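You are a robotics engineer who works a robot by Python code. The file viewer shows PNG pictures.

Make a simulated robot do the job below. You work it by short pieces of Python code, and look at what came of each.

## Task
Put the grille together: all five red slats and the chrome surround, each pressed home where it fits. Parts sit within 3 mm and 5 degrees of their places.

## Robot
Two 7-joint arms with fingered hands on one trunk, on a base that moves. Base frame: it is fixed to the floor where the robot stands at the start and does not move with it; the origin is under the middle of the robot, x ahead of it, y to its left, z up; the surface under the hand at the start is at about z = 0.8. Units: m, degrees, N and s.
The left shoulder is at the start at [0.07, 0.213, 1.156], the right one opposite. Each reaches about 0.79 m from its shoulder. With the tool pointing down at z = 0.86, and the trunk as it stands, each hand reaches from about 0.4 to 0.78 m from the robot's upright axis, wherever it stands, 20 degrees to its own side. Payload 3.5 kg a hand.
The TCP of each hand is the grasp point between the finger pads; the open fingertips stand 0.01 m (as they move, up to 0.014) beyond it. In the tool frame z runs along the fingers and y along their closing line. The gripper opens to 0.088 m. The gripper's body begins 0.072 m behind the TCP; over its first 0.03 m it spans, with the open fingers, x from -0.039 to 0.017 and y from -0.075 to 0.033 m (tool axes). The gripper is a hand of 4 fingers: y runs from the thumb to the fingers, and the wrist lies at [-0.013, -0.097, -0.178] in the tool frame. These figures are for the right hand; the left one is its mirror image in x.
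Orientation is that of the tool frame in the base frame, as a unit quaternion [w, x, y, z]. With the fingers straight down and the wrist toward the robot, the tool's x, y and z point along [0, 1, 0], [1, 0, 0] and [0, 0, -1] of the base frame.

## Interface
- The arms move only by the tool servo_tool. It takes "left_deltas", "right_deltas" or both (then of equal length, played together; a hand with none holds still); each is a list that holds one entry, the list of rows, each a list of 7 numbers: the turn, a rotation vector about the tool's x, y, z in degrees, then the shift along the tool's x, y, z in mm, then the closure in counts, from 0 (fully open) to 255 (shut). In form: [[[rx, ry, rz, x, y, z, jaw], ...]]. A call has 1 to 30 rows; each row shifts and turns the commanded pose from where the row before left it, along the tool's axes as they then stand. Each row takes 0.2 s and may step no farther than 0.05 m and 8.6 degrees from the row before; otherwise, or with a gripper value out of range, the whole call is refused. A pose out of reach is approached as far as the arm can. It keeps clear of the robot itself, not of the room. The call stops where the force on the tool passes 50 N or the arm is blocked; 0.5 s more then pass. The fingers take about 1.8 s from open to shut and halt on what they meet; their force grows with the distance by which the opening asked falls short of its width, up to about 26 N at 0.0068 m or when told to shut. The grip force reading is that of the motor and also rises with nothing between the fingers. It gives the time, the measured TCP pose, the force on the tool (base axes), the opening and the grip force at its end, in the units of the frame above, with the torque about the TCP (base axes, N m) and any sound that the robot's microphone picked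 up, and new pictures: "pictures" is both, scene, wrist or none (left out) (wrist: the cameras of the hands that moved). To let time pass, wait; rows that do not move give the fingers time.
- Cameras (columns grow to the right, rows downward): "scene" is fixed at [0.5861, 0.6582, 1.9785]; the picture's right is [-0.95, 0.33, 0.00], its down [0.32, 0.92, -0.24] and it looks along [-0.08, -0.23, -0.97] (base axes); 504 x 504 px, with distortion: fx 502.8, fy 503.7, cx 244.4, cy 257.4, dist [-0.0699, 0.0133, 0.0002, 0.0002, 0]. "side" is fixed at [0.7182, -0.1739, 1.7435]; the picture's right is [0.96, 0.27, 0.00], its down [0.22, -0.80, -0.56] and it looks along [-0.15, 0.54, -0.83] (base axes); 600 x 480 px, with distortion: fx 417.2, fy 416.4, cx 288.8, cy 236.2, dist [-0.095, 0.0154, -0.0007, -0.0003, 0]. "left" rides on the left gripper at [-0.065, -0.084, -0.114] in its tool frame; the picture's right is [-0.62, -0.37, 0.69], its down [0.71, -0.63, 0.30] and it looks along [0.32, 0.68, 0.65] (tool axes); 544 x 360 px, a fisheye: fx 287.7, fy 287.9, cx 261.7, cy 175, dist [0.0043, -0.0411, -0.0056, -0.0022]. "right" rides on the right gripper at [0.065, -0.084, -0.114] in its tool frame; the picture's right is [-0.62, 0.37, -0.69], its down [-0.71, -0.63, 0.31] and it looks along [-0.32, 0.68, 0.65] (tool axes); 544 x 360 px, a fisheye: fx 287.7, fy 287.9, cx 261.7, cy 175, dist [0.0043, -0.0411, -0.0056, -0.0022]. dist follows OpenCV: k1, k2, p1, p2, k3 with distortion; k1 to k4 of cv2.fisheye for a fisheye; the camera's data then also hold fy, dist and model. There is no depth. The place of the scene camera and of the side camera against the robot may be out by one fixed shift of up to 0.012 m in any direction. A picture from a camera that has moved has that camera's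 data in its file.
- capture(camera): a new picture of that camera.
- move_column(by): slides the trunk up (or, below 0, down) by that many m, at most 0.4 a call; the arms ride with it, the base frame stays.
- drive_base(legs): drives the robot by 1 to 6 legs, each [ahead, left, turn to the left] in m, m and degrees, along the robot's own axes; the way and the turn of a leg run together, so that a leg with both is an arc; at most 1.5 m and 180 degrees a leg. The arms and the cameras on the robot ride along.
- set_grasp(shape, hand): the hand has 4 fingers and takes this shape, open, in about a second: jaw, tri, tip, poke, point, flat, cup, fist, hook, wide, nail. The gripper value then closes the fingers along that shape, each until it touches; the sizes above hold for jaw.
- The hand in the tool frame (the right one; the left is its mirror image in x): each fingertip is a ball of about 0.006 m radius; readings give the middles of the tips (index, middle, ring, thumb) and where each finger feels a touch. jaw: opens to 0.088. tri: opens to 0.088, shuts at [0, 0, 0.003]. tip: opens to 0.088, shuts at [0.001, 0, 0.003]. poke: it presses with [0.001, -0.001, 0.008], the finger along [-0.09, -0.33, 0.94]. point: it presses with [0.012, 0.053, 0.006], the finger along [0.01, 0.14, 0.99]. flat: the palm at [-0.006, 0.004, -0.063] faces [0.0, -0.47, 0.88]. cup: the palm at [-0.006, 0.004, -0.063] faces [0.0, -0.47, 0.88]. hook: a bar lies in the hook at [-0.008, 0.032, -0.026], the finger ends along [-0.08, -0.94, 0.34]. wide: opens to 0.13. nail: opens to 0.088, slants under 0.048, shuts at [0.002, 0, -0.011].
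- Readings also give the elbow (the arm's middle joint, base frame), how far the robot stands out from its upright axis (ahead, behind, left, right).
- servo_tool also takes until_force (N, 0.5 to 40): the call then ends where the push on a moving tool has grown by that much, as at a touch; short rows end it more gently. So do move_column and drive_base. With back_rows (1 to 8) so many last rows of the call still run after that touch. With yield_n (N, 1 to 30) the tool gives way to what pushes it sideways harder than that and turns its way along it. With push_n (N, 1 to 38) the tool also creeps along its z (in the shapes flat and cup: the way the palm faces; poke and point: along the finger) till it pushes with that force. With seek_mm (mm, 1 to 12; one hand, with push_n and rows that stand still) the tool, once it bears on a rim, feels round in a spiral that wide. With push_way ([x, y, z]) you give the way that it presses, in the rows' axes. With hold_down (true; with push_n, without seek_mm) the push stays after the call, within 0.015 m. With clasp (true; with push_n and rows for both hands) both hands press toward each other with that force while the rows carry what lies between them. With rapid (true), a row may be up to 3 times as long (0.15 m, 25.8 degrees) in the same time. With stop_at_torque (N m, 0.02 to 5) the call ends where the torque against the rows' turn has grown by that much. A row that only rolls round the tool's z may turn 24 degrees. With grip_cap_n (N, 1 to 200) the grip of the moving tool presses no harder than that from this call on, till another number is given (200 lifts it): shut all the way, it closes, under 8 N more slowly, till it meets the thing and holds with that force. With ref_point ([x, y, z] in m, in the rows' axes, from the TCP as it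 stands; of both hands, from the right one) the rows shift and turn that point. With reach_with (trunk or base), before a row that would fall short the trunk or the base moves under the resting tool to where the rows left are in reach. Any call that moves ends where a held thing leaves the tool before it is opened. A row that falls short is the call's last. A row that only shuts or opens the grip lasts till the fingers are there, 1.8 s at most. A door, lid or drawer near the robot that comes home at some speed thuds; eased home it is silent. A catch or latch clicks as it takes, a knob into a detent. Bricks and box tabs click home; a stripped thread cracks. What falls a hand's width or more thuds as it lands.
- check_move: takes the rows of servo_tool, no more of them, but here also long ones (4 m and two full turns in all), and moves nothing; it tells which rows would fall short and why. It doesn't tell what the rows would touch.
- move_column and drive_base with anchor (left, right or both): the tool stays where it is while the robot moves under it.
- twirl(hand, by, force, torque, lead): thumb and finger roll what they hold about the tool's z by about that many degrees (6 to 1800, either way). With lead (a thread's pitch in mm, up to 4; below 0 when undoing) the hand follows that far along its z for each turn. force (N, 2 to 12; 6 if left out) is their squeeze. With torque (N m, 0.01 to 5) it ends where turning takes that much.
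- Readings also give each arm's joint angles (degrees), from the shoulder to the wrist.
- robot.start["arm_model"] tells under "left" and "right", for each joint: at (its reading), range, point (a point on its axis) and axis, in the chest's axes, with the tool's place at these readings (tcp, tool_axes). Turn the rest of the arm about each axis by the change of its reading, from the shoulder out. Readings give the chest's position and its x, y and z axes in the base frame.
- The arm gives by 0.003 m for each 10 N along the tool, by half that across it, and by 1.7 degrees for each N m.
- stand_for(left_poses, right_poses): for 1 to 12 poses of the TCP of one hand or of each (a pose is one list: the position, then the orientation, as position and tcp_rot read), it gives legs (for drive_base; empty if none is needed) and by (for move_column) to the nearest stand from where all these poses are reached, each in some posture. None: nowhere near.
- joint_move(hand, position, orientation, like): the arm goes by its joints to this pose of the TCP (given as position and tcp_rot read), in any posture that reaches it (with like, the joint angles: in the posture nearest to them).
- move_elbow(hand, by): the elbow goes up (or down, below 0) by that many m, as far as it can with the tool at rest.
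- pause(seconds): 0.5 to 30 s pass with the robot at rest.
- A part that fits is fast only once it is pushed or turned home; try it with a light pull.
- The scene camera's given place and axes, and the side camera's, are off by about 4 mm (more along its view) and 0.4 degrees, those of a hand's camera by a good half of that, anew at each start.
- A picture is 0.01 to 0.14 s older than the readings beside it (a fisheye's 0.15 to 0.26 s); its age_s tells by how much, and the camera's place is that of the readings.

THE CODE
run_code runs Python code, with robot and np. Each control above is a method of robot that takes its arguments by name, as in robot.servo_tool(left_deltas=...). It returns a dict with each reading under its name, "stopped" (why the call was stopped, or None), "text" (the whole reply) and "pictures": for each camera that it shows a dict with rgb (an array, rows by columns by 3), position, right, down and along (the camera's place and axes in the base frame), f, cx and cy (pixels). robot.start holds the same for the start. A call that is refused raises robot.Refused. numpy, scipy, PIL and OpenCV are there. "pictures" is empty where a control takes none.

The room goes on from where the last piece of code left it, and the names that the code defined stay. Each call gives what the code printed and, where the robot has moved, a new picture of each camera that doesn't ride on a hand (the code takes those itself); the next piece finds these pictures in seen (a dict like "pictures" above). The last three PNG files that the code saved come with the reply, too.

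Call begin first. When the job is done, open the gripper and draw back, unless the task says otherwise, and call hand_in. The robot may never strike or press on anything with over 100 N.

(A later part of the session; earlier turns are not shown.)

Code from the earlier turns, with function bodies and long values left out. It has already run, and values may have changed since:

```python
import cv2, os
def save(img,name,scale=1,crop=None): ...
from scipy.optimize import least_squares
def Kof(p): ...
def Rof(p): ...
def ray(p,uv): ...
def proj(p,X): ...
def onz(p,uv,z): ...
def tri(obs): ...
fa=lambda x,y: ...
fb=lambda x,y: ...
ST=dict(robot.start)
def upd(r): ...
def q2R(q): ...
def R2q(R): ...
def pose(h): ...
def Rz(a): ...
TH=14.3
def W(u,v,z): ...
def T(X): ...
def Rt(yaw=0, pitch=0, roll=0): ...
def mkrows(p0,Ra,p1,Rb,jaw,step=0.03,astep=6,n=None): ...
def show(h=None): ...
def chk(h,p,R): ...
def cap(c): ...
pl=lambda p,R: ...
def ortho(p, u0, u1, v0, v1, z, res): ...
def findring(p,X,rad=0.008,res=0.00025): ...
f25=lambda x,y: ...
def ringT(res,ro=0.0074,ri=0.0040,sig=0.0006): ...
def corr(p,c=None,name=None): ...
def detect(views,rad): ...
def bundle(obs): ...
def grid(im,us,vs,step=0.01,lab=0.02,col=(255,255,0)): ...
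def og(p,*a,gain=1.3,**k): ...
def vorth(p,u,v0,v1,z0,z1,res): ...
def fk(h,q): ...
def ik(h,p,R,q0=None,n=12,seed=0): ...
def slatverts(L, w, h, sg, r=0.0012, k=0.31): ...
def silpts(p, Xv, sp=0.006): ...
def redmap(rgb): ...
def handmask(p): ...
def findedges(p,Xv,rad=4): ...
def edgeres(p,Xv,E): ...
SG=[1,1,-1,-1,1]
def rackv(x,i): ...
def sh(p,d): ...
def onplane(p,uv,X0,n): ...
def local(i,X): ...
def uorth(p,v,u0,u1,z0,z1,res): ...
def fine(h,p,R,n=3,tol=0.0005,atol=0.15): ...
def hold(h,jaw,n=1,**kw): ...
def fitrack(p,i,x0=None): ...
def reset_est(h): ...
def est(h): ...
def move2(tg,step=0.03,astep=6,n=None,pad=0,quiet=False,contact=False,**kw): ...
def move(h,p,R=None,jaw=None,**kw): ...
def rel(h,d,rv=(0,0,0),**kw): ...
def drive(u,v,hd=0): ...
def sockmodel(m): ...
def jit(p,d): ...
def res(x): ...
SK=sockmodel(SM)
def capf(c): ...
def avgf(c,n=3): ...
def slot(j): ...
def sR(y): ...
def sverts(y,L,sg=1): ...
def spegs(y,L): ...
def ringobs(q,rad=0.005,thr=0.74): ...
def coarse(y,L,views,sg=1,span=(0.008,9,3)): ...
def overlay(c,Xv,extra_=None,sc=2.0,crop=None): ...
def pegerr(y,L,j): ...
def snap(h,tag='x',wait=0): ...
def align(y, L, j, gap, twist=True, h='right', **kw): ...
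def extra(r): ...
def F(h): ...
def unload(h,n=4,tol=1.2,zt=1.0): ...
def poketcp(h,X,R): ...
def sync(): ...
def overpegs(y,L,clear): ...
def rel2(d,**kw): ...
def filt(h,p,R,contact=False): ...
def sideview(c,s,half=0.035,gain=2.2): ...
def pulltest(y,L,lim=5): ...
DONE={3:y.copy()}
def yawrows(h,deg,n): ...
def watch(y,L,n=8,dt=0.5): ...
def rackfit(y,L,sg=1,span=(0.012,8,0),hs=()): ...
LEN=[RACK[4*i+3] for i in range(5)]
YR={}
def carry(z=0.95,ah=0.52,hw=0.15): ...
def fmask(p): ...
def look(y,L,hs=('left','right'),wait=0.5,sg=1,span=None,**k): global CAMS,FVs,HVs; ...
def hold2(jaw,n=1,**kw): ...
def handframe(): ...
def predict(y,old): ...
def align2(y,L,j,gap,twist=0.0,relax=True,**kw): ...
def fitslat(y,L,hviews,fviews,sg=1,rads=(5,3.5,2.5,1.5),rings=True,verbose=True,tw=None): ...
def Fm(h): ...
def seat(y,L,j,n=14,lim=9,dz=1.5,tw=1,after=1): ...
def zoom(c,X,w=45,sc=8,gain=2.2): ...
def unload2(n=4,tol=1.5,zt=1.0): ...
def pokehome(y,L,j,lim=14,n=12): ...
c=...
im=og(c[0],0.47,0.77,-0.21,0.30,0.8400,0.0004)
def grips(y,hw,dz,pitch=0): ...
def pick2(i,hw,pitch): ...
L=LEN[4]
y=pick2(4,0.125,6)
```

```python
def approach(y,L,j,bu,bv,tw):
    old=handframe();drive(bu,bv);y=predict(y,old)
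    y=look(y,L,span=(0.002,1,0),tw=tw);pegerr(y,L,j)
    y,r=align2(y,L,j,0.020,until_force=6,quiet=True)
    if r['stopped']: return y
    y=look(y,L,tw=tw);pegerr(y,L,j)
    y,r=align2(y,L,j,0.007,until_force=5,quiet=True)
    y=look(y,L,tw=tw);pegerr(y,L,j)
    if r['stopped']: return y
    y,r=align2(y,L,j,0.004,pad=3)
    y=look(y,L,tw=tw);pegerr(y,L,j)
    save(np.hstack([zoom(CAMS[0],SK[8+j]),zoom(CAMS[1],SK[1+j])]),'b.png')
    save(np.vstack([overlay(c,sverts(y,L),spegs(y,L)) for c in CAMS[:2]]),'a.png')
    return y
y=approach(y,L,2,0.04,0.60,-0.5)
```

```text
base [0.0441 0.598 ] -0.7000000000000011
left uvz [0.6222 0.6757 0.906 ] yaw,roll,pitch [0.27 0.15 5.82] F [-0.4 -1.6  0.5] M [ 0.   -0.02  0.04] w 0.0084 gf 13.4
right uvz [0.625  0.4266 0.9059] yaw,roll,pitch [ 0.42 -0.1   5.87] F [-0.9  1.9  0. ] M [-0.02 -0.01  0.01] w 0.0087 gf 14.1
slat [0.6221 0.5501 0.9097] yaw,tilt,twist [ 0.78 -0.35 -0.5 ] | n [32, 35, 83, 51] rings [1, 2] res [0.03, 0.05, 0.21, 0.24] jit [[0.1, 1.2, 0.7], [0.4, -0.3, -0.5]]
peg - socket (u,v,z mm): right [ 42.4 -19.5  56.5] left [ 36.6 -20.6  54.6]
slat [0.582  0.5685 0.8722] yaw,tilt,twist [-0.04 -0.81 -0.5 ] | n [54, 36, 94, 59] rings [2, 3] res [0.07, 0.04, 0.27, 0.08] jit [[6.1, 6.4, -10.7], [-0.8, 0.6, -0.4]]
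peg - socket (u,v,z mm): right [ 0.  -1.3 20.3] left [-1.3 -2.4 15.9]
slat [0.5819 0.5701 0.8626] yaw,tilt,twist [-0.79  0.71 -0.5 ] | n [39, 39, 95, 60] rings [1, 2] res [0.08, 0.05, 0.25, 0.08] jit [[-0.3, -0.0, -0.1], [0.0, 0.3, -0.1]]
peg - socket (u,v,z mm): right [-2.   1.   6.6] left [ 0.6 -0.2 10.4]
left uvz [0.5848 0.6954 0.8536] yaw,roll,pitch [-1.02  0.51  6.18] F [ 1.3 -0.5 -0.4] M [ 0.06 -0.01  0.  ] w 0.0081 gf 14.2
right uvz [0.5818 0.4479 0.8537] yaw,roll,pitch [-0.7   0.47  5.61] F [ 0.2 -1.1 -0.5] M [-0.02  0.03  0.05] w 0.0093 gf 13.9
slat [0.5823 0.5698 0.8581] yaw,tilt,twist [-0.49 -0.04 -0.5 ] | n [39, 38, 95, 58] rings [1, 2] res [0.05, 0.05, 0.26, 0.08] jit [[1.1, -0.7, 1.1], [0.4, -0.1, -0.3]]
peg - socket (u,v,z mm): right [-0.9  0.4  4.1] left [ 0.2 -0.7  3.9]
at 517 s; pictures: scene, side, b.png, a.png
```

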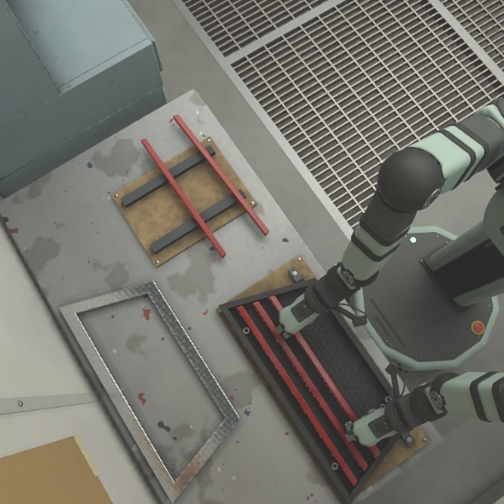

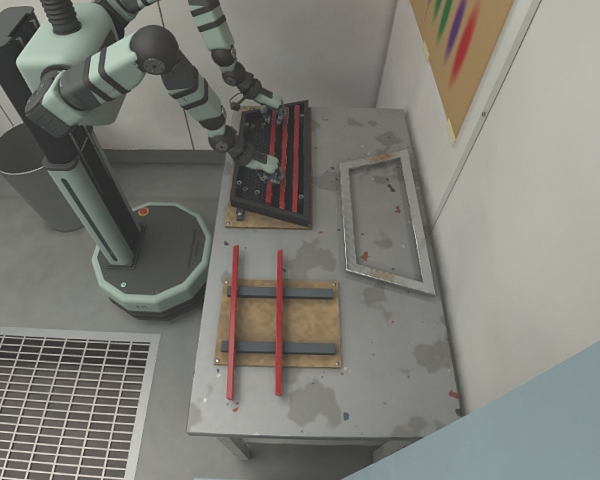

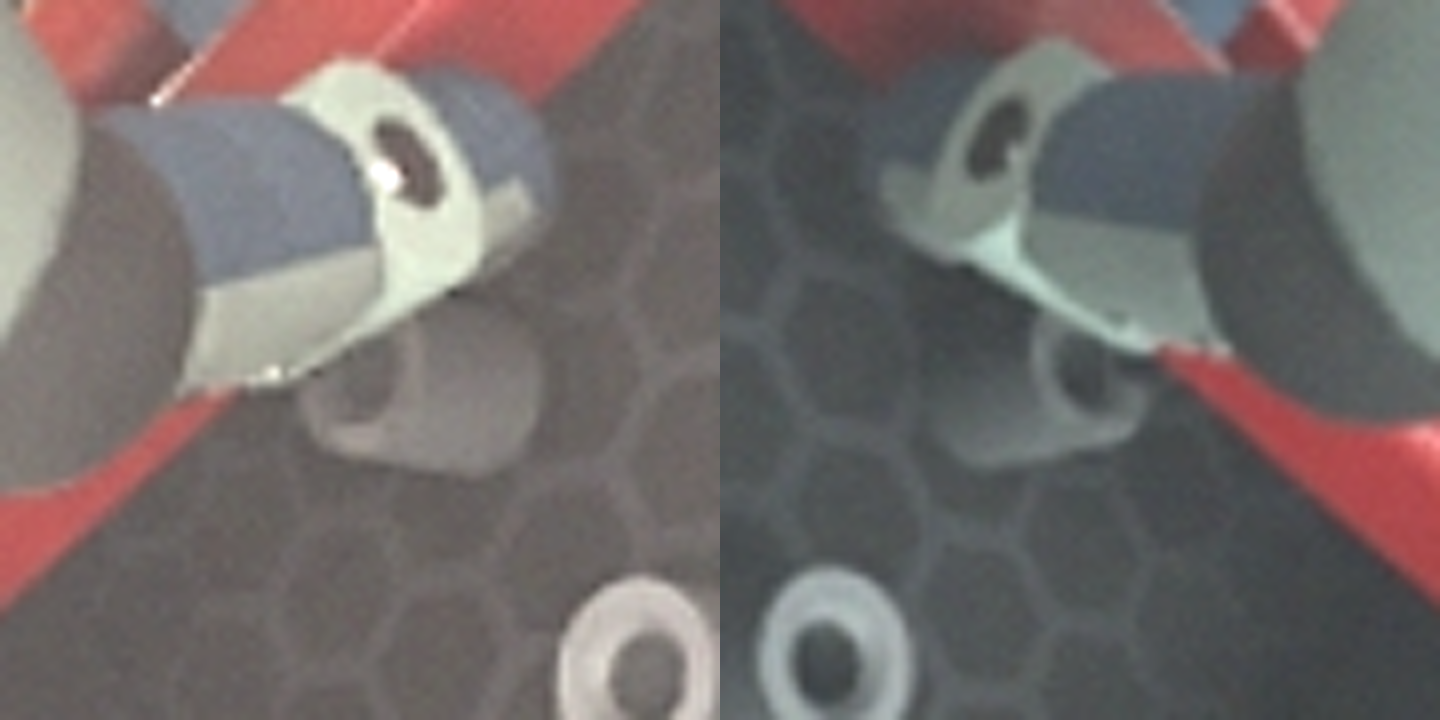

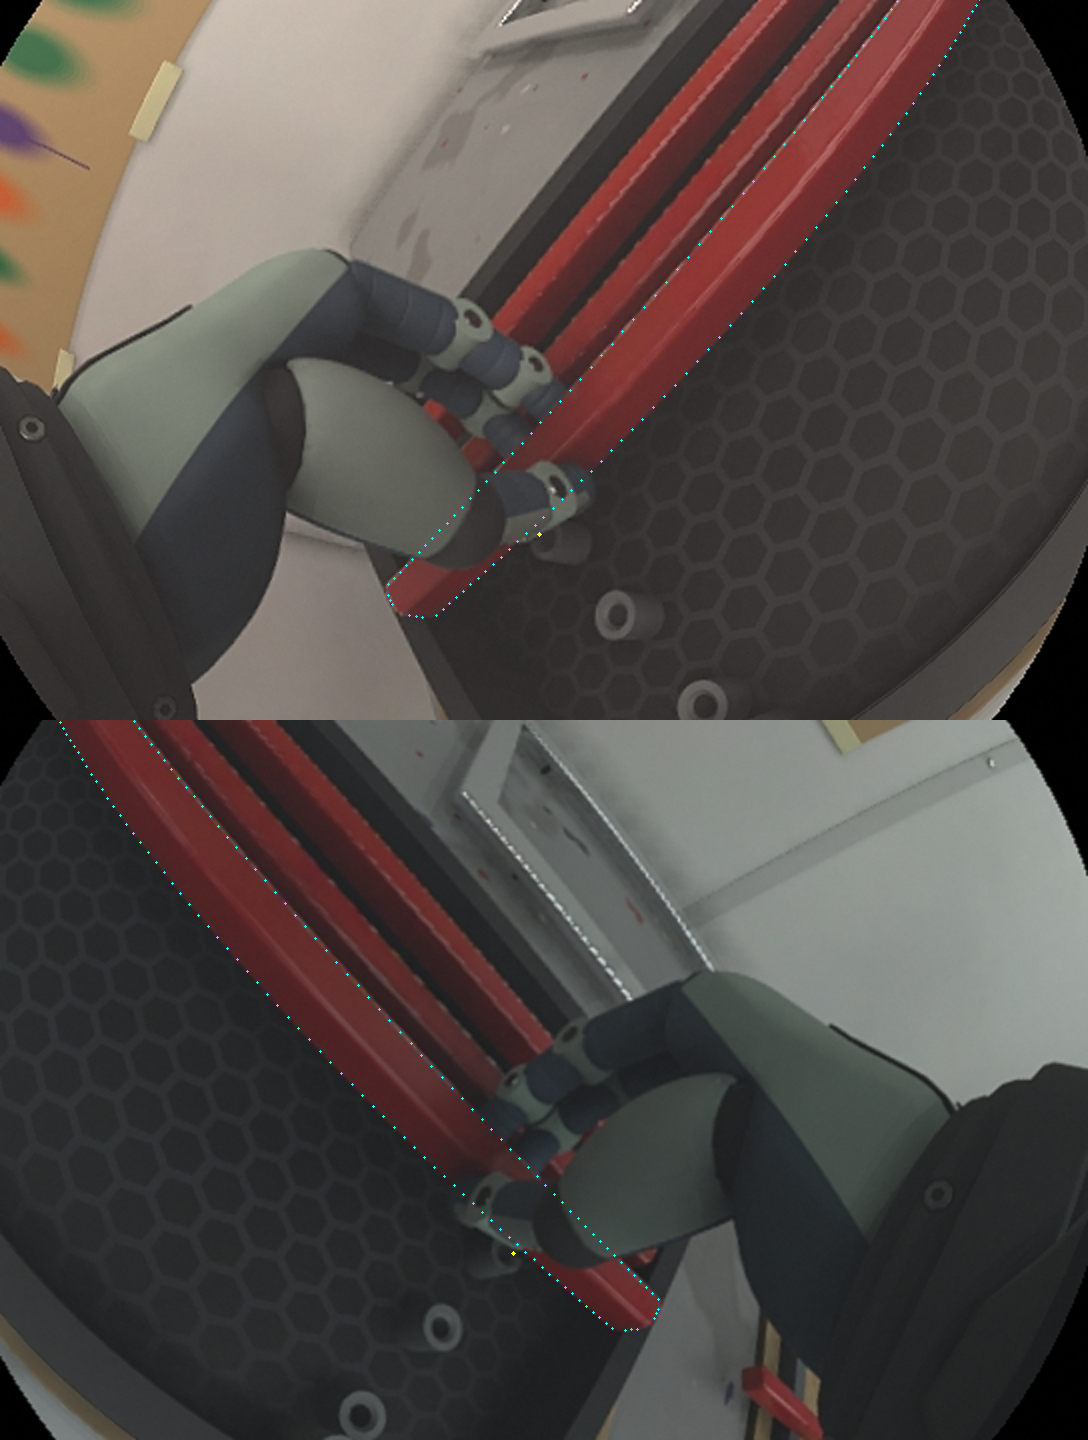

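```python
_ro=ringobs
def ringobs(q,rad=0.004,thr=0.78):
    so=_ro(q,rad,thr);m=q.get('mask')
    if m is not None:
        md=cv2.dilate(m.astype(np.uint8),np.ones((15,15),np.uint8));so=[(s,uv) for s,uv in so if not md[int(uv[1]),int(uv[0])]]
    return so
def seat(y,L,j,n=18,lim=10,dz=1.5,tw=1,after=1):
    snapped=0
    for i in range(n):
        d={h:(np.clip(Fm(h)[0]*0.12,-.5,.5),np.clip(Fm(h)[1]*0.10,-.5,.5),-dz if Fm(h)[2]<lim else 0) for h in('left','right')}
        if all(v[2]==0 for v in d.values()): break
        r=rel2(d,pad=3,contact=True,quiet=True)
        y=look(y,L,wait=0,rads=(4,2.5,1.5),verbose=False,tw=tw);print('R',Fm('right').round(1),'L',Fm('left').round(1),'z',pose('right')[0][2],pose('left')[0][2],end=' ');pegerr(y,L,j)
        if r['stopped']: break
        if 'snap' in r['text'] or snapped:
            snapped+=1
            if snapped>after: break
    return y,snapped
y,sn=seat(y,L,2,tw=-0.5);print(sn,ST['right_touch'],ST['left_touch'])
```

```text
R [-0.2 -0.2 -0.4] L [ 0.2  0.2 -0. ] z 0.853 0.8548 peg - socket (u,v,z mm): right [-0.7  0.6  3.7] left [ 0.5 -0.5  3.8]
R [-0.2 -0.6 -0. ] L [ 0.1  0.4 -0.4] z 0.8514 0.8509 peg - socket (u,v,z mm): right [-1.1  0.5  1.9] left [ 0.1 -0.6  1.2]
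R [-0.6 -1.3  0.1] L [ 0.2  1.3 -0.6] z 0.8506 0.8507 peg - socket (u,v,z mm): right [-1.   0.6 -0.1] left [-0.6 -0.5  0.5]
R [ 0.4 -0.6  0.4] L [-0.9  1.4  0.4] z 0.8491 0.8489 peg - socket (u,v,z mm): right [-1.1  0.2 -0.6] left [-0.7 -0.9 -1.4]
R [0.5 0.7 2. ] L [ 0.7 -0.3  0.9] z 0.8481 0.8489 peg - socket (u,v,z mm): right [-1.5  0.4 -1.1] left [-1.  -0.8 -1.3]
R [-0.2  0.9  4.7] L [-0.6 -0.4  1.8] z 0.8472 0.8476 peg - socket (u,v,z mm): right [-1.3  0.8 -2. ] left [-0.7 -0.3 -2.7]
R [-0.6  0.6  3.6] L [ 0.1 -1.1  2.3] z 0.8462 0.8458 peg - socket (u,v,z mm): right [-1.4  0.7 -4.2] left [-0.9 -0.5 -3.2]
R [0.3 0.2 5. ] L [-0.3 -1.2  3.4] z 0.8442 0.8442 peg - socket (u,v,z mm): right [-1.4  0.7 -4.4] left [-1.  -0.4 -4.7]
R [-1.4  0.6  6.8] L [-0.  -1.5  4.3] z 0.8433 0.8437 peg - socket (u,v,z mm): right [-1.3  0.9 -5.6] left [-0.8 -0.2 -5.2]
R [-0.9  0.3  7.4] L [ 0.5 -1.7  5.8] z 0.8408 0.8428 peg - socket (u,v,z mm): right [-1.2  0.9 -6.8] left [-0.8 -0.2 -6.3]
R [ 0.2 -0.3  5.6] L [-1.1 -1.   8. ] z 0.8398 0.8414 peg - socket (u,v,z mm): right [-1.2  1.1 -9.3] left [-0.8 -0.1 -6.8]
   >> heard: snap
R [-0.6  1.6  6.6] L [ 0.4 -0.3  5.8] z 0.8388 0.8391 peg - socket (u,v,z mm): right [-1.1  0.6 -9.7] left [ -0.7  -0.5 -10.3]
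R [-1.4  1.  10. ] L [1.  0.2 6.4] z 0.8383 0.839 peg - socket (u,v,z mm): right [ -0.9   0.9 -10. ] left [ -0.4  -0.3 -10.4]
2 [[0.0051, 0.0063, 0.003], [-0.0078, 0.0061, 0.0015], None, [-0.0012, -0.0082, 0.003]] [[-0.0084, 0.0055, 0.0044], [0.0059, 0.0054, 0.0025], None, [-0.0006, -0.0079, 0.0033]]
at 529 s; pictures: scene, side
```

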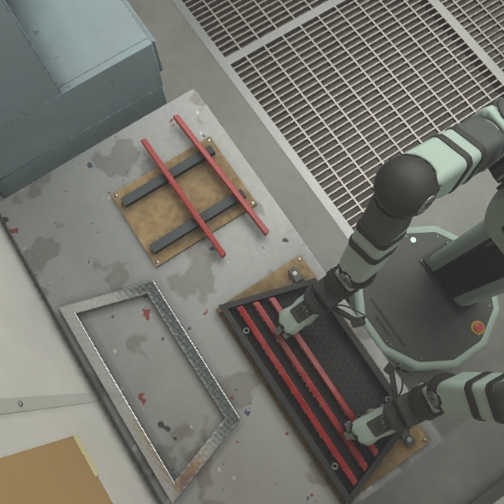

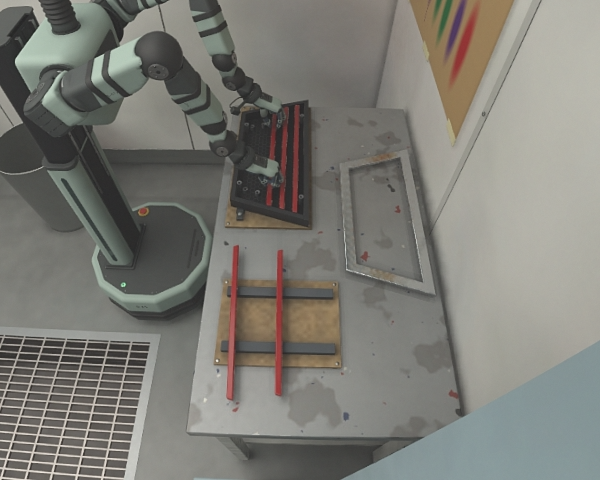

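```python
def pull2(y,L,j,lim=3.5,tw=0):
    unload2()
    for i in range(6):
        d={h:(0,0,0.8 if Fm(h)[2]>-lim else 0) for h in('left','right')}
        if all(v[2]==0 for v in d.values()): break
        rel2(d,pad=3,contact=True,quiet=True)
    y=look(y,L,wait=0,rads=(4,2.5,1.5),verbose=False,tw=tw);print('PULL R',Fm('right').round(1),'L',Fm('left').round(1),end=' ');pegerr(y,L,j)
    unload2(zt=0);return y
def letgo(y,L,j,jaw=196,du=0):
    hold2(jaw,n=2)
    rel2({'left':(du,0,14),'right':(du,0,14)},step=0.004,contact=True,until_force=6,quiet=True)
    rel2({'left':(0,15,55),'right':(0,-15,55)},step=0.015,quiet=True)
    y=look(y,L,rads=(4,2.5,1.5));pegerr(y,L,j);return y
y=pull2(y,L,2);y=letgo(y,L,2,du=-1);DONE[2]=y.copy()
```

```text
left uvz [0.5836 0.6954 0.8392] yaw,roll,pitch [-1.02  0.43  6.09] F [2.1 0.2 2.3] M [-0.02 -0.   -0.01] w 0.0081 gf 14.4
right uvz [0.5825 0.4467 0.8392] yaw,roll,pitch [-0.61  0.38  5.68] F [ 2.2  0.2 -0.5] M [0.01 0.01 0.05] w 0.0091 gf 14.1
PULL R [-1.4  0.6 -5.7] L [-1.1  1.3 -5.4] peg - socket (u,v,z mm): right [-0.8  0.5 -9.8] left [ -0.5  -0.6 -10.4]
left uvz [0.5831 0.6947 0.8396] yaw,roll,pitch [-1.02  0.45  5.93] F [-0.2  1.   2.2] M [0.   0.01 0.  ] w 0.0071 gf 14.1
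right uvz [0.5827 0.4491 0.8395] yaw,roll,pitch [-0.7   0.38  5.68] F [0.9 0.8 0.1] M [-0.02  0.05  0.02] w 0.0087 gf 14.0
left uvz [0.5796 0.6953 0.8394] yaw,roll,pitch [-1.02  0.56  5.7 ] F [-5.4 -1.5  1.4] M [ 0.   -0.06 -0.03] w 0.0219 gf 0.0
right uvz [0.5802 0.4488 0.8403] yaw,roll,pitch [-0.71  0.37  5.84] F [-2.4  1.6  0.1] M [ 0.03 -0.03  0.  ] w 0.02 gf 0.1
slat [0.5822 0.5703 0.8445] yaw,tilt,twist [-0.38 -0.17  0.73] | n [81, 85, 91, 89] rings [3, 3] res [0.06, 0.03, 0.19, 0.07] jit [[-0.4, 0.4, 0.2], [0.6, -0.5, 0.2]]
peg - socket (u,v,z mm): right [-1.3  0.8 -9.2] left [ -0.8  -0.4 -10.1]
at 544 s; pictures: scene, side
```

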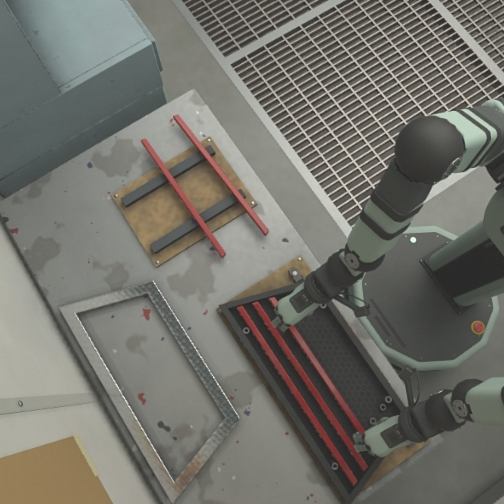

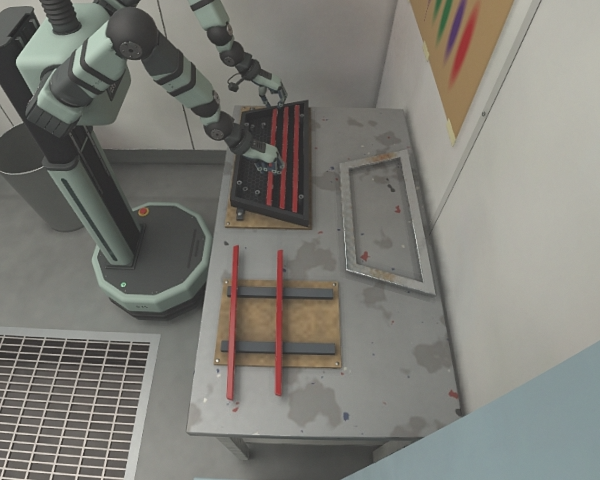

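```python
carry(z=0.94,ah=0.51,hw=0.14);hold2(178,n=1)
drive(0.0,0.07)
L=LEN[0];y=pick2(0,0.115,6)
```

```text
left uvz [0.5545 0.7378 0.9393] yaw,roll,pitch [ 0.24 -0.18  0.14] F [-0.8  0.2 -0.5] M [-0.02 -0.    0.01] w 0.026 gf 0.1
right uvz [0.5533 0.4594 0.9414] yaw,roll,pitch [-0.08 -0.04  0.32] F [ 0.4 -0.6  1.3] M [-0.02  0.   -0.01] w 0.0242 gf 0.1
base [0.0009 0.0757] -0.40000000000000036
left uvz [0.5135 0.2167 0.9393] yaw,roll,pitch [ 0.33 -0.18  0.14] F [ 0.6 -0.1  0.6] M [-0.   -0.04  0.02] w 0.026 gf 0.1
right uvz [ 0.5116 -0.0614  0.9406] yaw,roll,pitch [ 0.08 -0.02  0.16] F [-0.   0.2  0. ] M [0.   0.02 0.02] w 0.0242 gf 0.1
slat [0.5118 0.0439 0.8411] yaw,tilt,twist [ 2.88 -0.03  0.  ] | n [37, 55, 56, 57] rings [0, 0] res [0.05, 0.1, 0.25, 0.23] jit [[-0.3, 2.1, 0.3], [0.1, -0.5, 0.1]]
right uvz [ 0.5174 -0.0703  0.8373] yaw,roll,pitch [2.89 0.23 5.53] F [ 0.2 -1.1  0. ] M [-0.01  0.03  0.05] w 0.0242 gf 0.1
left uvz [0.5058 0.1598 0.8364] yaw,roll,pitch [ 2.96 -0.19  6.12] F [0.8 0.1 0.4] M [-0.   -0.02  0.01] w 0.026 gf 0.0
left uvz [0.5058 0.1594 0.8365] yaw,roll,pitch [ 2.95 -0.28  6.19] F [-0.8 -1.5  0.1] M [-0.01 -0.01  0.02] w 0.0085 gf 14.0
right uvz [ 0.5178 -0.0707  0.8376] yaw,roll,pitch [2.89 0.23 5.53] F [-0.5  1.9  0.6] M [-0.01  0.    0.  ] w 0.0102 gf 14.2
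left uvz [0.5051 0.1585 0.9072] yaw,roll,pitch [ 2.8  -0.18  6.12] F [ 0.2 -3.4 -0.8] M [0. 0. 0.] w 0.0085 gf 14.7
right uvz [ 0.5171 -0.0706  0.907 ] yaw,roll,pitch [2.9  0.39 5.55] F [-0.1  2.2  0. ] M [ 0.02 -0.04  0.03] w 0.0102 gf 14.4
slat [0.5121 0.0432 0.9114] yaw,tilt,twist [3.57 0.08 2.85] | n [41, 45, 49, 44] rings [0, 0] res [0.08, 0.08, 0.27, 0.09] jit [[0.7, 0.0, 1.9], [-1.8, 1.5, 0.2]]
at 564 s; pictures: scene, side, a.png
```

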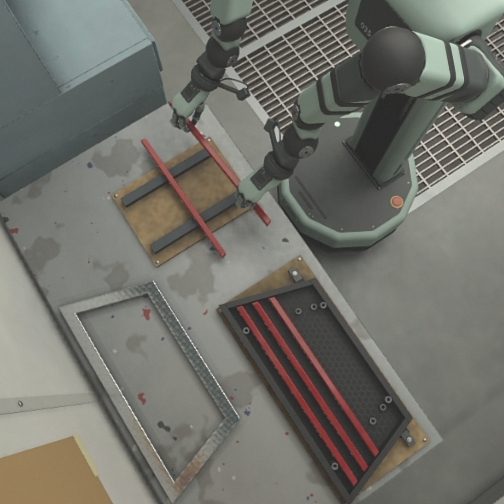

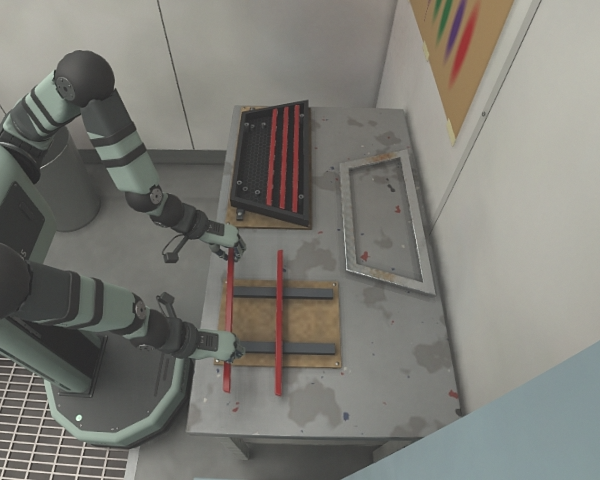

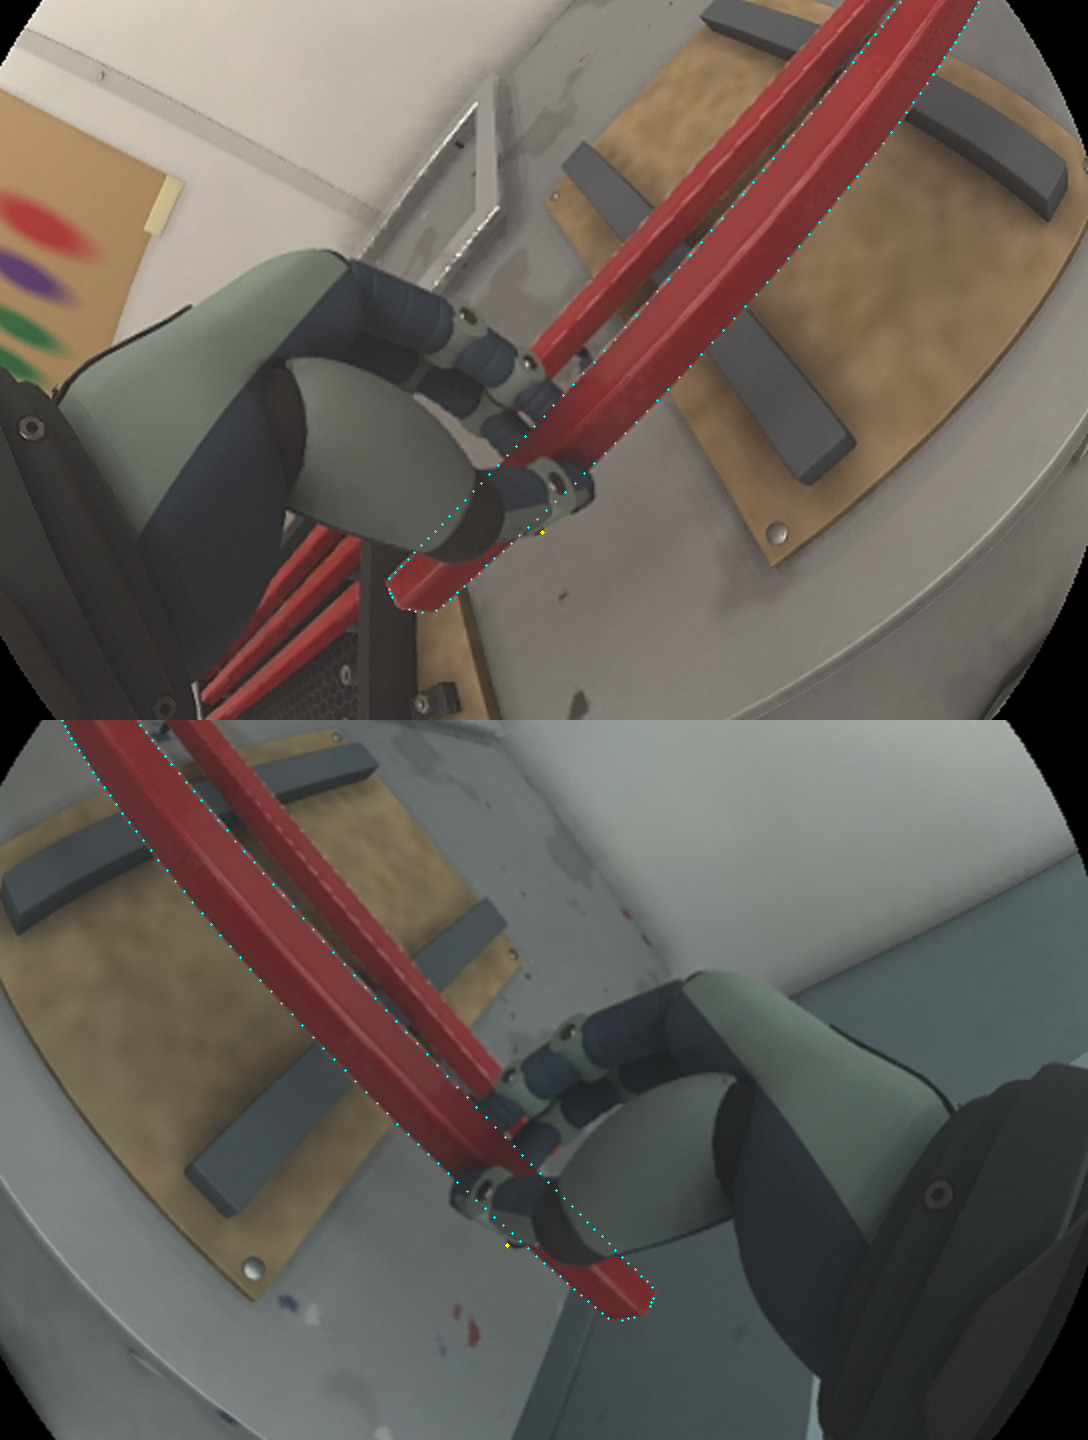

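```python
y=approach(y,L,1,0.02,0.60,0.0)
```

```text
base [0.0225 0.6026] -0.3000000000000007
left uvz [0.5255 0.6858 0.9075] yaw,roll,pitch [ 2.71 -0.11  6.21] F [-0.5 -1.7  0.1] M [ 0.04  0.01 -0.02] w 0.0084 gf 14.2
right uvz [0.5379 0.4548 0.9076] yaw,roll,pitch [2.72 0.15 5.6 ] F [0.3 2.2 0.5] M [0.03 0.   0.04] w 0.0101 gf 13.7
slat [0.5327 0.5686 0.9107] yaw,tilt,twist [3.65 0.25 0.  ] | n [24, 23, 89, 53] rings [1, 2] res [0.1, 0.17, 0.28, 0.07] jit [[-0.5, -0.4, 1.5], [-0.5, -0.1, -0.8]]
peg - socket (u,v,z mm): right [-4.3 -1.  55.9] left [-24.2  -2.   57.2]
slat [0.5444 0.571  0.8616] yaw,tilt,twist [-0.39  1.17  0.  ] | n [51, 45, 86, 53] rings [1, 1] res [0.14, 0.06, 0.42, 0.06] jit [[7.4, 12.4, -18.5], [10.2, -17.7, -30.7]]
peg - socket (u,v,z mm): right [-2.8  1.6  4.6] left [-2.3  1.1 10.5]
slat [0.5468 0.5702 0.8693] yaw,tilt,twist [-0.11 -2.67  0.  ] | n [48, 47, 86, 53] rings [1, 1] res [0.13, 0.05, 0.3, 0.06] jit [[4.6, 8.0, -14.4], [6.0, -3.9, -10.0]]
peg - socket (u,v,z mm): right [ 0.3 -0.9 21.9] left [-0.6 -1.6  8.5]
left uvz [0.5501 0.6873 0.8606] yaw,roll,pitch [-1.48  0.92  6.31] F [ 0.6  1.3 -0.3] M [ 0.02 -0.01 -0.02] w 0.0078 gf 14.0
right uvz [0.5452 0.4565 0.857 ] yaw,roll,pitch [-1.39  1.49  5.55] F [ 0.4 -0.7  0.2] M [-0.01  0.   -0.06] w 0.01 gf 14.5
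slat [0.5475 0.5686 0.8625] yaw,tilt,twist [-0.8   1.18  0.  ] | n [36, 33, 88, 59] rings [1, 1] res [0.04, 0.05, 0.32, 0.1] jit [[-0.0, 0.2, 0.6], [-0.5, 0.5, -0.5]]
peg - socket (u,v,z mm): right [-0.8 -0.8  5.4] left [ 1.8 -1.3 11.4]
at 575 s; pictures: scene, side, b.png, a.png
```

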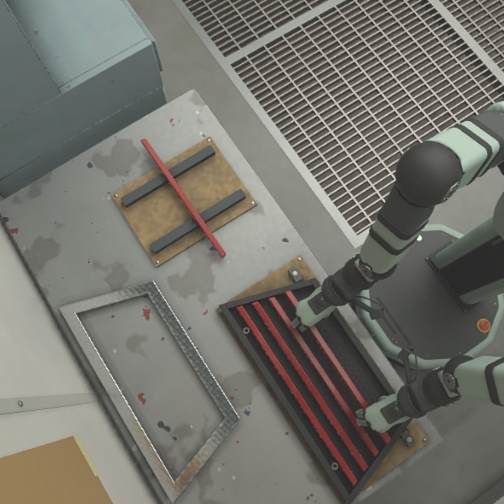

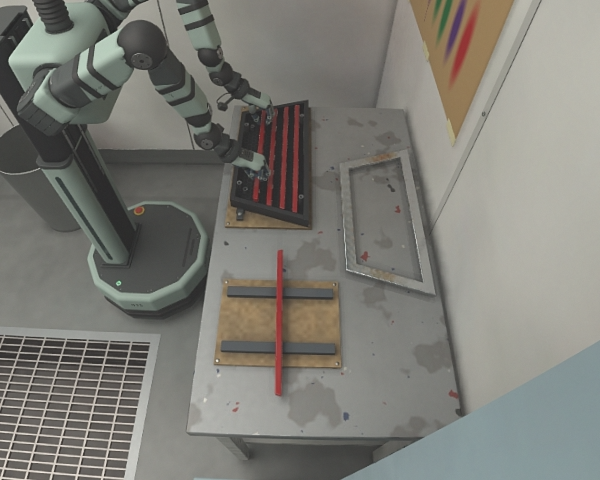

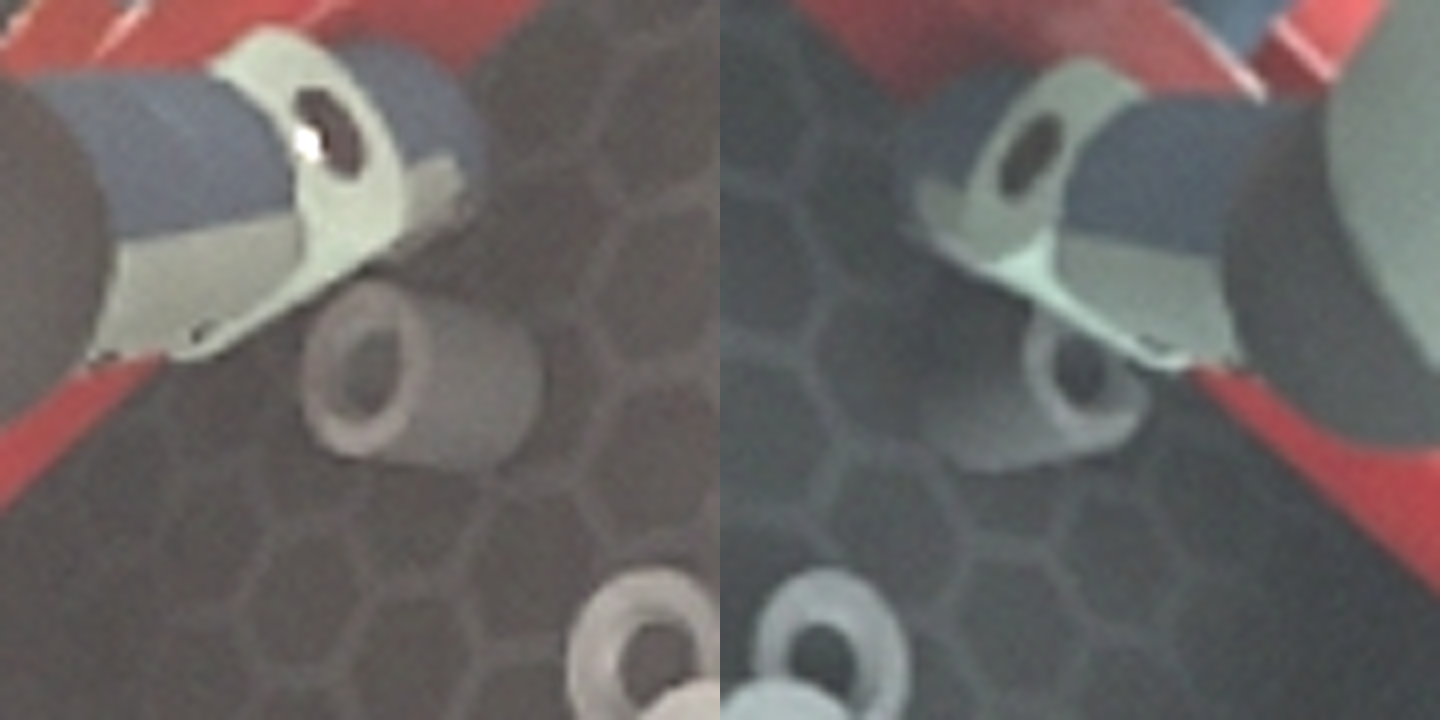

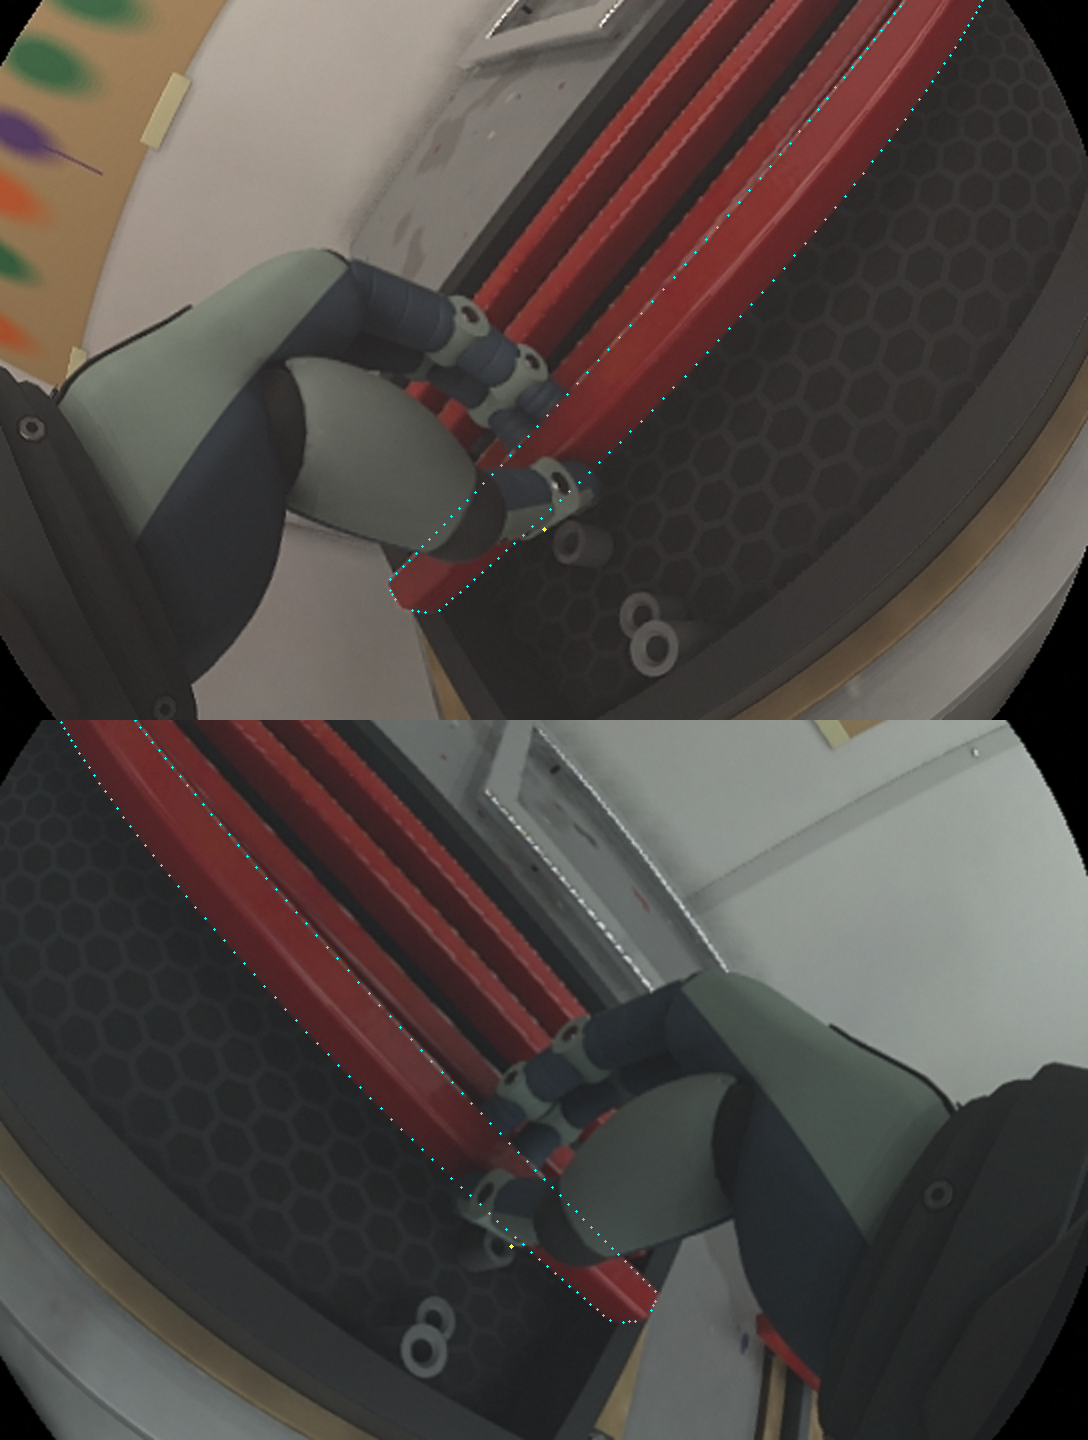

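```python
def fitslat(y,L,hviews,fviews,sg=1,rads=(5,3.5,2.5,1.5),rings=True,verbose=True,tw=None):
    hq=[corr(p) for p in hviews];fq=[corr(p) for p in fviews];so=[ringobs(q) if rings else [] for q in hq];y0=np.array(y,float)
    x=np.r_[y,np.zeros(6*len(hq))]
    if tw is not None: x[5]=tw
    full=lambda x:np.r_[x[:5],tw] if tw is not None else x[:6]
    rob=lambda e,c=1.5:np.sign(e)*c*np.sqrt(np.log1p((e/c)**2))
    for rad in rads:
        cams=[jit(q,x[6+6*k:12+6*k]) for k,q in enumerate(hq)]+fq
        for c,q in zip(cams,hq+fq):
            if 'red' not in q: q['red']=redmap(q['rgb'])
            c['red']=q['red']
        E=[findedges(c,sverts(full(x),L,sg),rad if c['model']=='fisheye' else min(rad,2.5)) for c in cams]
        def f(x,parts=False):
            cams=[jit(q,x[6+6*k:12+6*k]) for k,q in enumerate(hq)]+fq;Xv=sverts(full(x),L,sg)
            er=[edgeres(c,Xv,e) for c,e in zip(cams,E)]
            if parts: return er
            out=[rob(e/0.4) for e in er]
            for c,s_ in zip(cams,so):
                if s_: out.append(rob(((proj(c,SK[[a for a,_ in s_]])-np.array([b for _,b in s_]))/0.15).ravel(),4))
            out+=[x[6:]/np.array(([.001]*3+[.0025]*3)*len(hq)),(x[:6]-y0)/np.array([.005,.005,.004,3,1.5,6])]
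            return np.concatenate(out)
        o=least_squares(f,x,x_scale=np.r_[[.001]*3,[.3,.3,2],[.001]*(6*len(hq))]);x=o.x
    x[:6]=full(x)
    if verbose:
        print('slat',x[:3].round(4),'yaw,tilt,twist',x[3:6].round(2),'| n',[len(e) for e in E],'rings',[len(s) for s in so],'res',[round(float(np.median(np.abs(e))),2) if len(e) else None for e in f(x,True)],'jit',[ (T(x[6+6*k:9+6*k])*1000).round(1).tolist() for k in range(len(hq))])
    return x[:6],[jit(q,x[6+6*k:12+6*k]) for k,q in enumerate(hq)]+fq
y=look(y,L,tw=0,rads=(3,2,1.5));pegerr(y,L,1)
y,r=align2(y,L,1,0.004,pad=3)
y=look(y,L,tw=0,rads=(4,3,2,1.5));pegerr(y,L,1)
save(np.hstack([zoom(CAMS[0],SK[9]),zoom(CAMS[1],SK[2])]),'b.png')
```

```text
slat [0.5475 0.5688 0.8625] yaw,tilt,twist [-0.78  1.19  0.  ] | n [38, 38, 88, 58] rings [1, 1] res [0.04, 0.06, 0.33, 0.11] jit [[-0.1, 0.2, 0.7], [-0.4, 0.4, -0.5]]
peg - socket (u,v,z mm): right [-0.7 -0.6  5.4] left [ 1.8 -1.1 11.4]
left uvz [0.5486 0.6905 0.8553] yaw,roll,pitch [-1.22 -0.17  6.43] F [-0.4  0.7 -0.3] M [ 0.01  0.03 -0.02] w 0.0078 gf 13.2
right uvz [0.5452 0.459  0.8545] yaw,roll,pitch [-1.03  0.35  5.43] F [-0.6 -1.2 -0.4] M [ 0.   -0.03  0.01] w 0.01 gf 14.0
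slat [0.5469 0.5712 0.8587] yaw,tilt,twist [-0.29  0.05  0.  ] | n [35, 46, 88, 57] rings [1, 1] res [0.05, 0.07, 0.26, 0.08] jit [[-0.4, -0.0, 0.5], [-0.5, 1.8, -1.4]]
peg - socket (u,v,z mm): right [-0.   1.3  4.4] left [-0.   0.8  4.7]
at 577 s; pictures: scene, side, b.png
```

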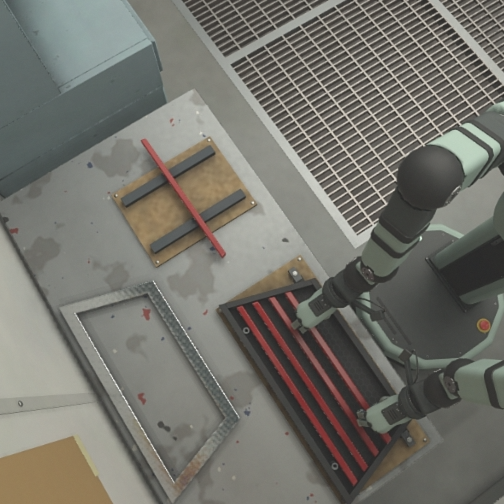

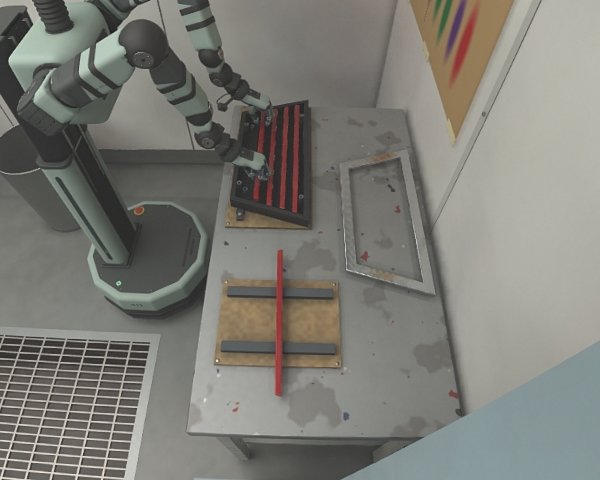

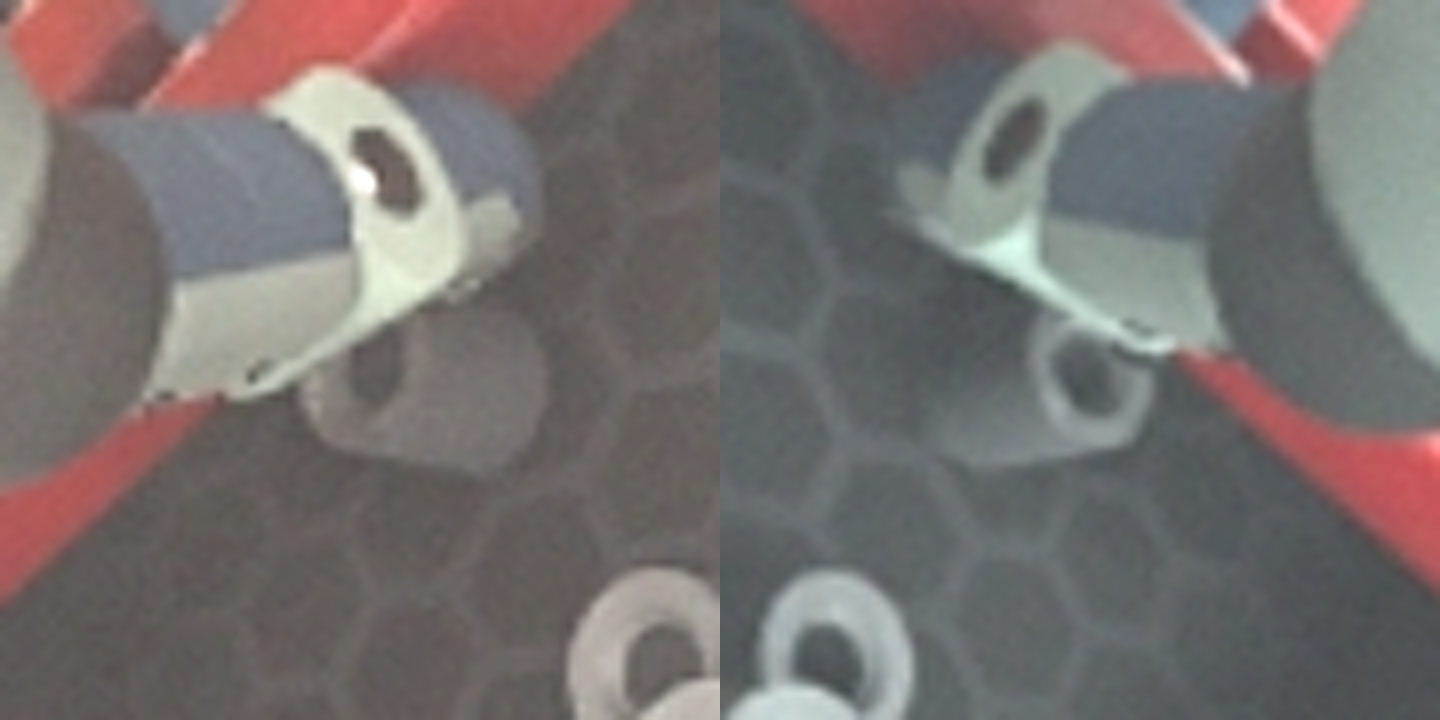

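```python
rel2({'left':(-0.6,-0.8,-1),'right':(-0.8,-0.8,-1)},pad=3,contact=True,quiet=True)
y,sn=seat(y,L,1,tw=0);print(sn,ST['right_touch'],ST['left_touch'])
```

```text
R [ 0.  -0.6 -0.2] L [-0.2  1.1 -0.3] z 0.8519 0.8529 peg - socket (u,v,z mm): right [-0.9  0.4  1. ] left [-0.6 -0.   1.8]
R [-1.1 -1.1  0.5] L [-0.   1.  -0.2] z 0.8504 0.8512 peg - socket (u,v,z mm): right [-1.3  0.8 -0.5] left [-0.4  0.3  1.4]
R [-0.8 -0.8  1. ] L [-0.4  0.4 -0.4] z 0.8489 0.8491 peg - socket (u,v,z mm): right [-1.3  1.  -1.8] left [-0.9  0.6 -1.2]
R [ 0.6 -0.2  1.8] L [-2.3  0.6  1.1] z 0.8478 0.8486 peg - socket (u,v,z mm): right [-1.4  1.  -2.1] left [-0.9  0.5 -2.3]
R [-0.2 -0.3  2.9] L [-1.5  0.2  0.3] z 0.8475 0.8486 peg - socket (u,v,z mm): right [-1.2  1.  -3.3] left [-0.7  0.5 -2.4]
R [0.7 0.8 3.1] L [-1.8 -0.8  2.4] z 0.846 0.8463 peg - socket (u,v,z mm): right [-1.6  0.8 -4.7] left [-1.1  0.3 -3.4]
R [-0.9  0.4  5.2] L [-0.6 -0.6  2.8] z 0.8436 0.8444 peg - socket (u,v,z mm): right [-1.3  0.8 -4.9] left [-0.9  0.4 -4.7]
R [-1.6 -0.2  6.8] L [-0.4 -0.8  4. ] z 0.8432 0.8436 peg - socket (u,v,z mm): right [-1.3  1.3 -6. ] left [-0.9  0.9 -5.6]
R [-0.2 -0.9  6.4] L [-2.   0.6  5.8] z 0.8421 0.8433 peg - socket (u,v,z mm): right [-1.2  1.  -8.3] left [-0.9  0.5 -6.3]
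R [ 0.6 -0.   5.6] L [-0.8  0.3  6.5] z 0.8404 0.8428 peg - socket (u,v,z mm): right [-1.4  1.1 -9.6] left [-1.1  0.6 -6.5]
   >> heard: snap
R [-0.1  0.1  7.5] L [0.2 0.3 5.4] z 0.84 0.8402 peg - socket (u,v,z mm): right [ -1.3   1.5 -10. ] left [-1.   1.  -9.9]
R [-0.1  0.1  9.5] L [0.2 0.2 6. ] z 0.8397 0.8385 peg - socket (u,v,z mm): right [ -1.3   0.4 -10. ] left [ -1.   -0.1 -10.6]
2 [[0.007, 0.0067, 0.0029], [-0.0073, 0.0085, 0.0021], None, [-0.0002, -0.0068, 0.0032]] [[-0.0082, 0.0064, 0.0036], [0.0075, 0.0051, 0.0029], None, [-0.0001, -0.0077, 0.0027]]
at 589 s; pictures: scene, side
```

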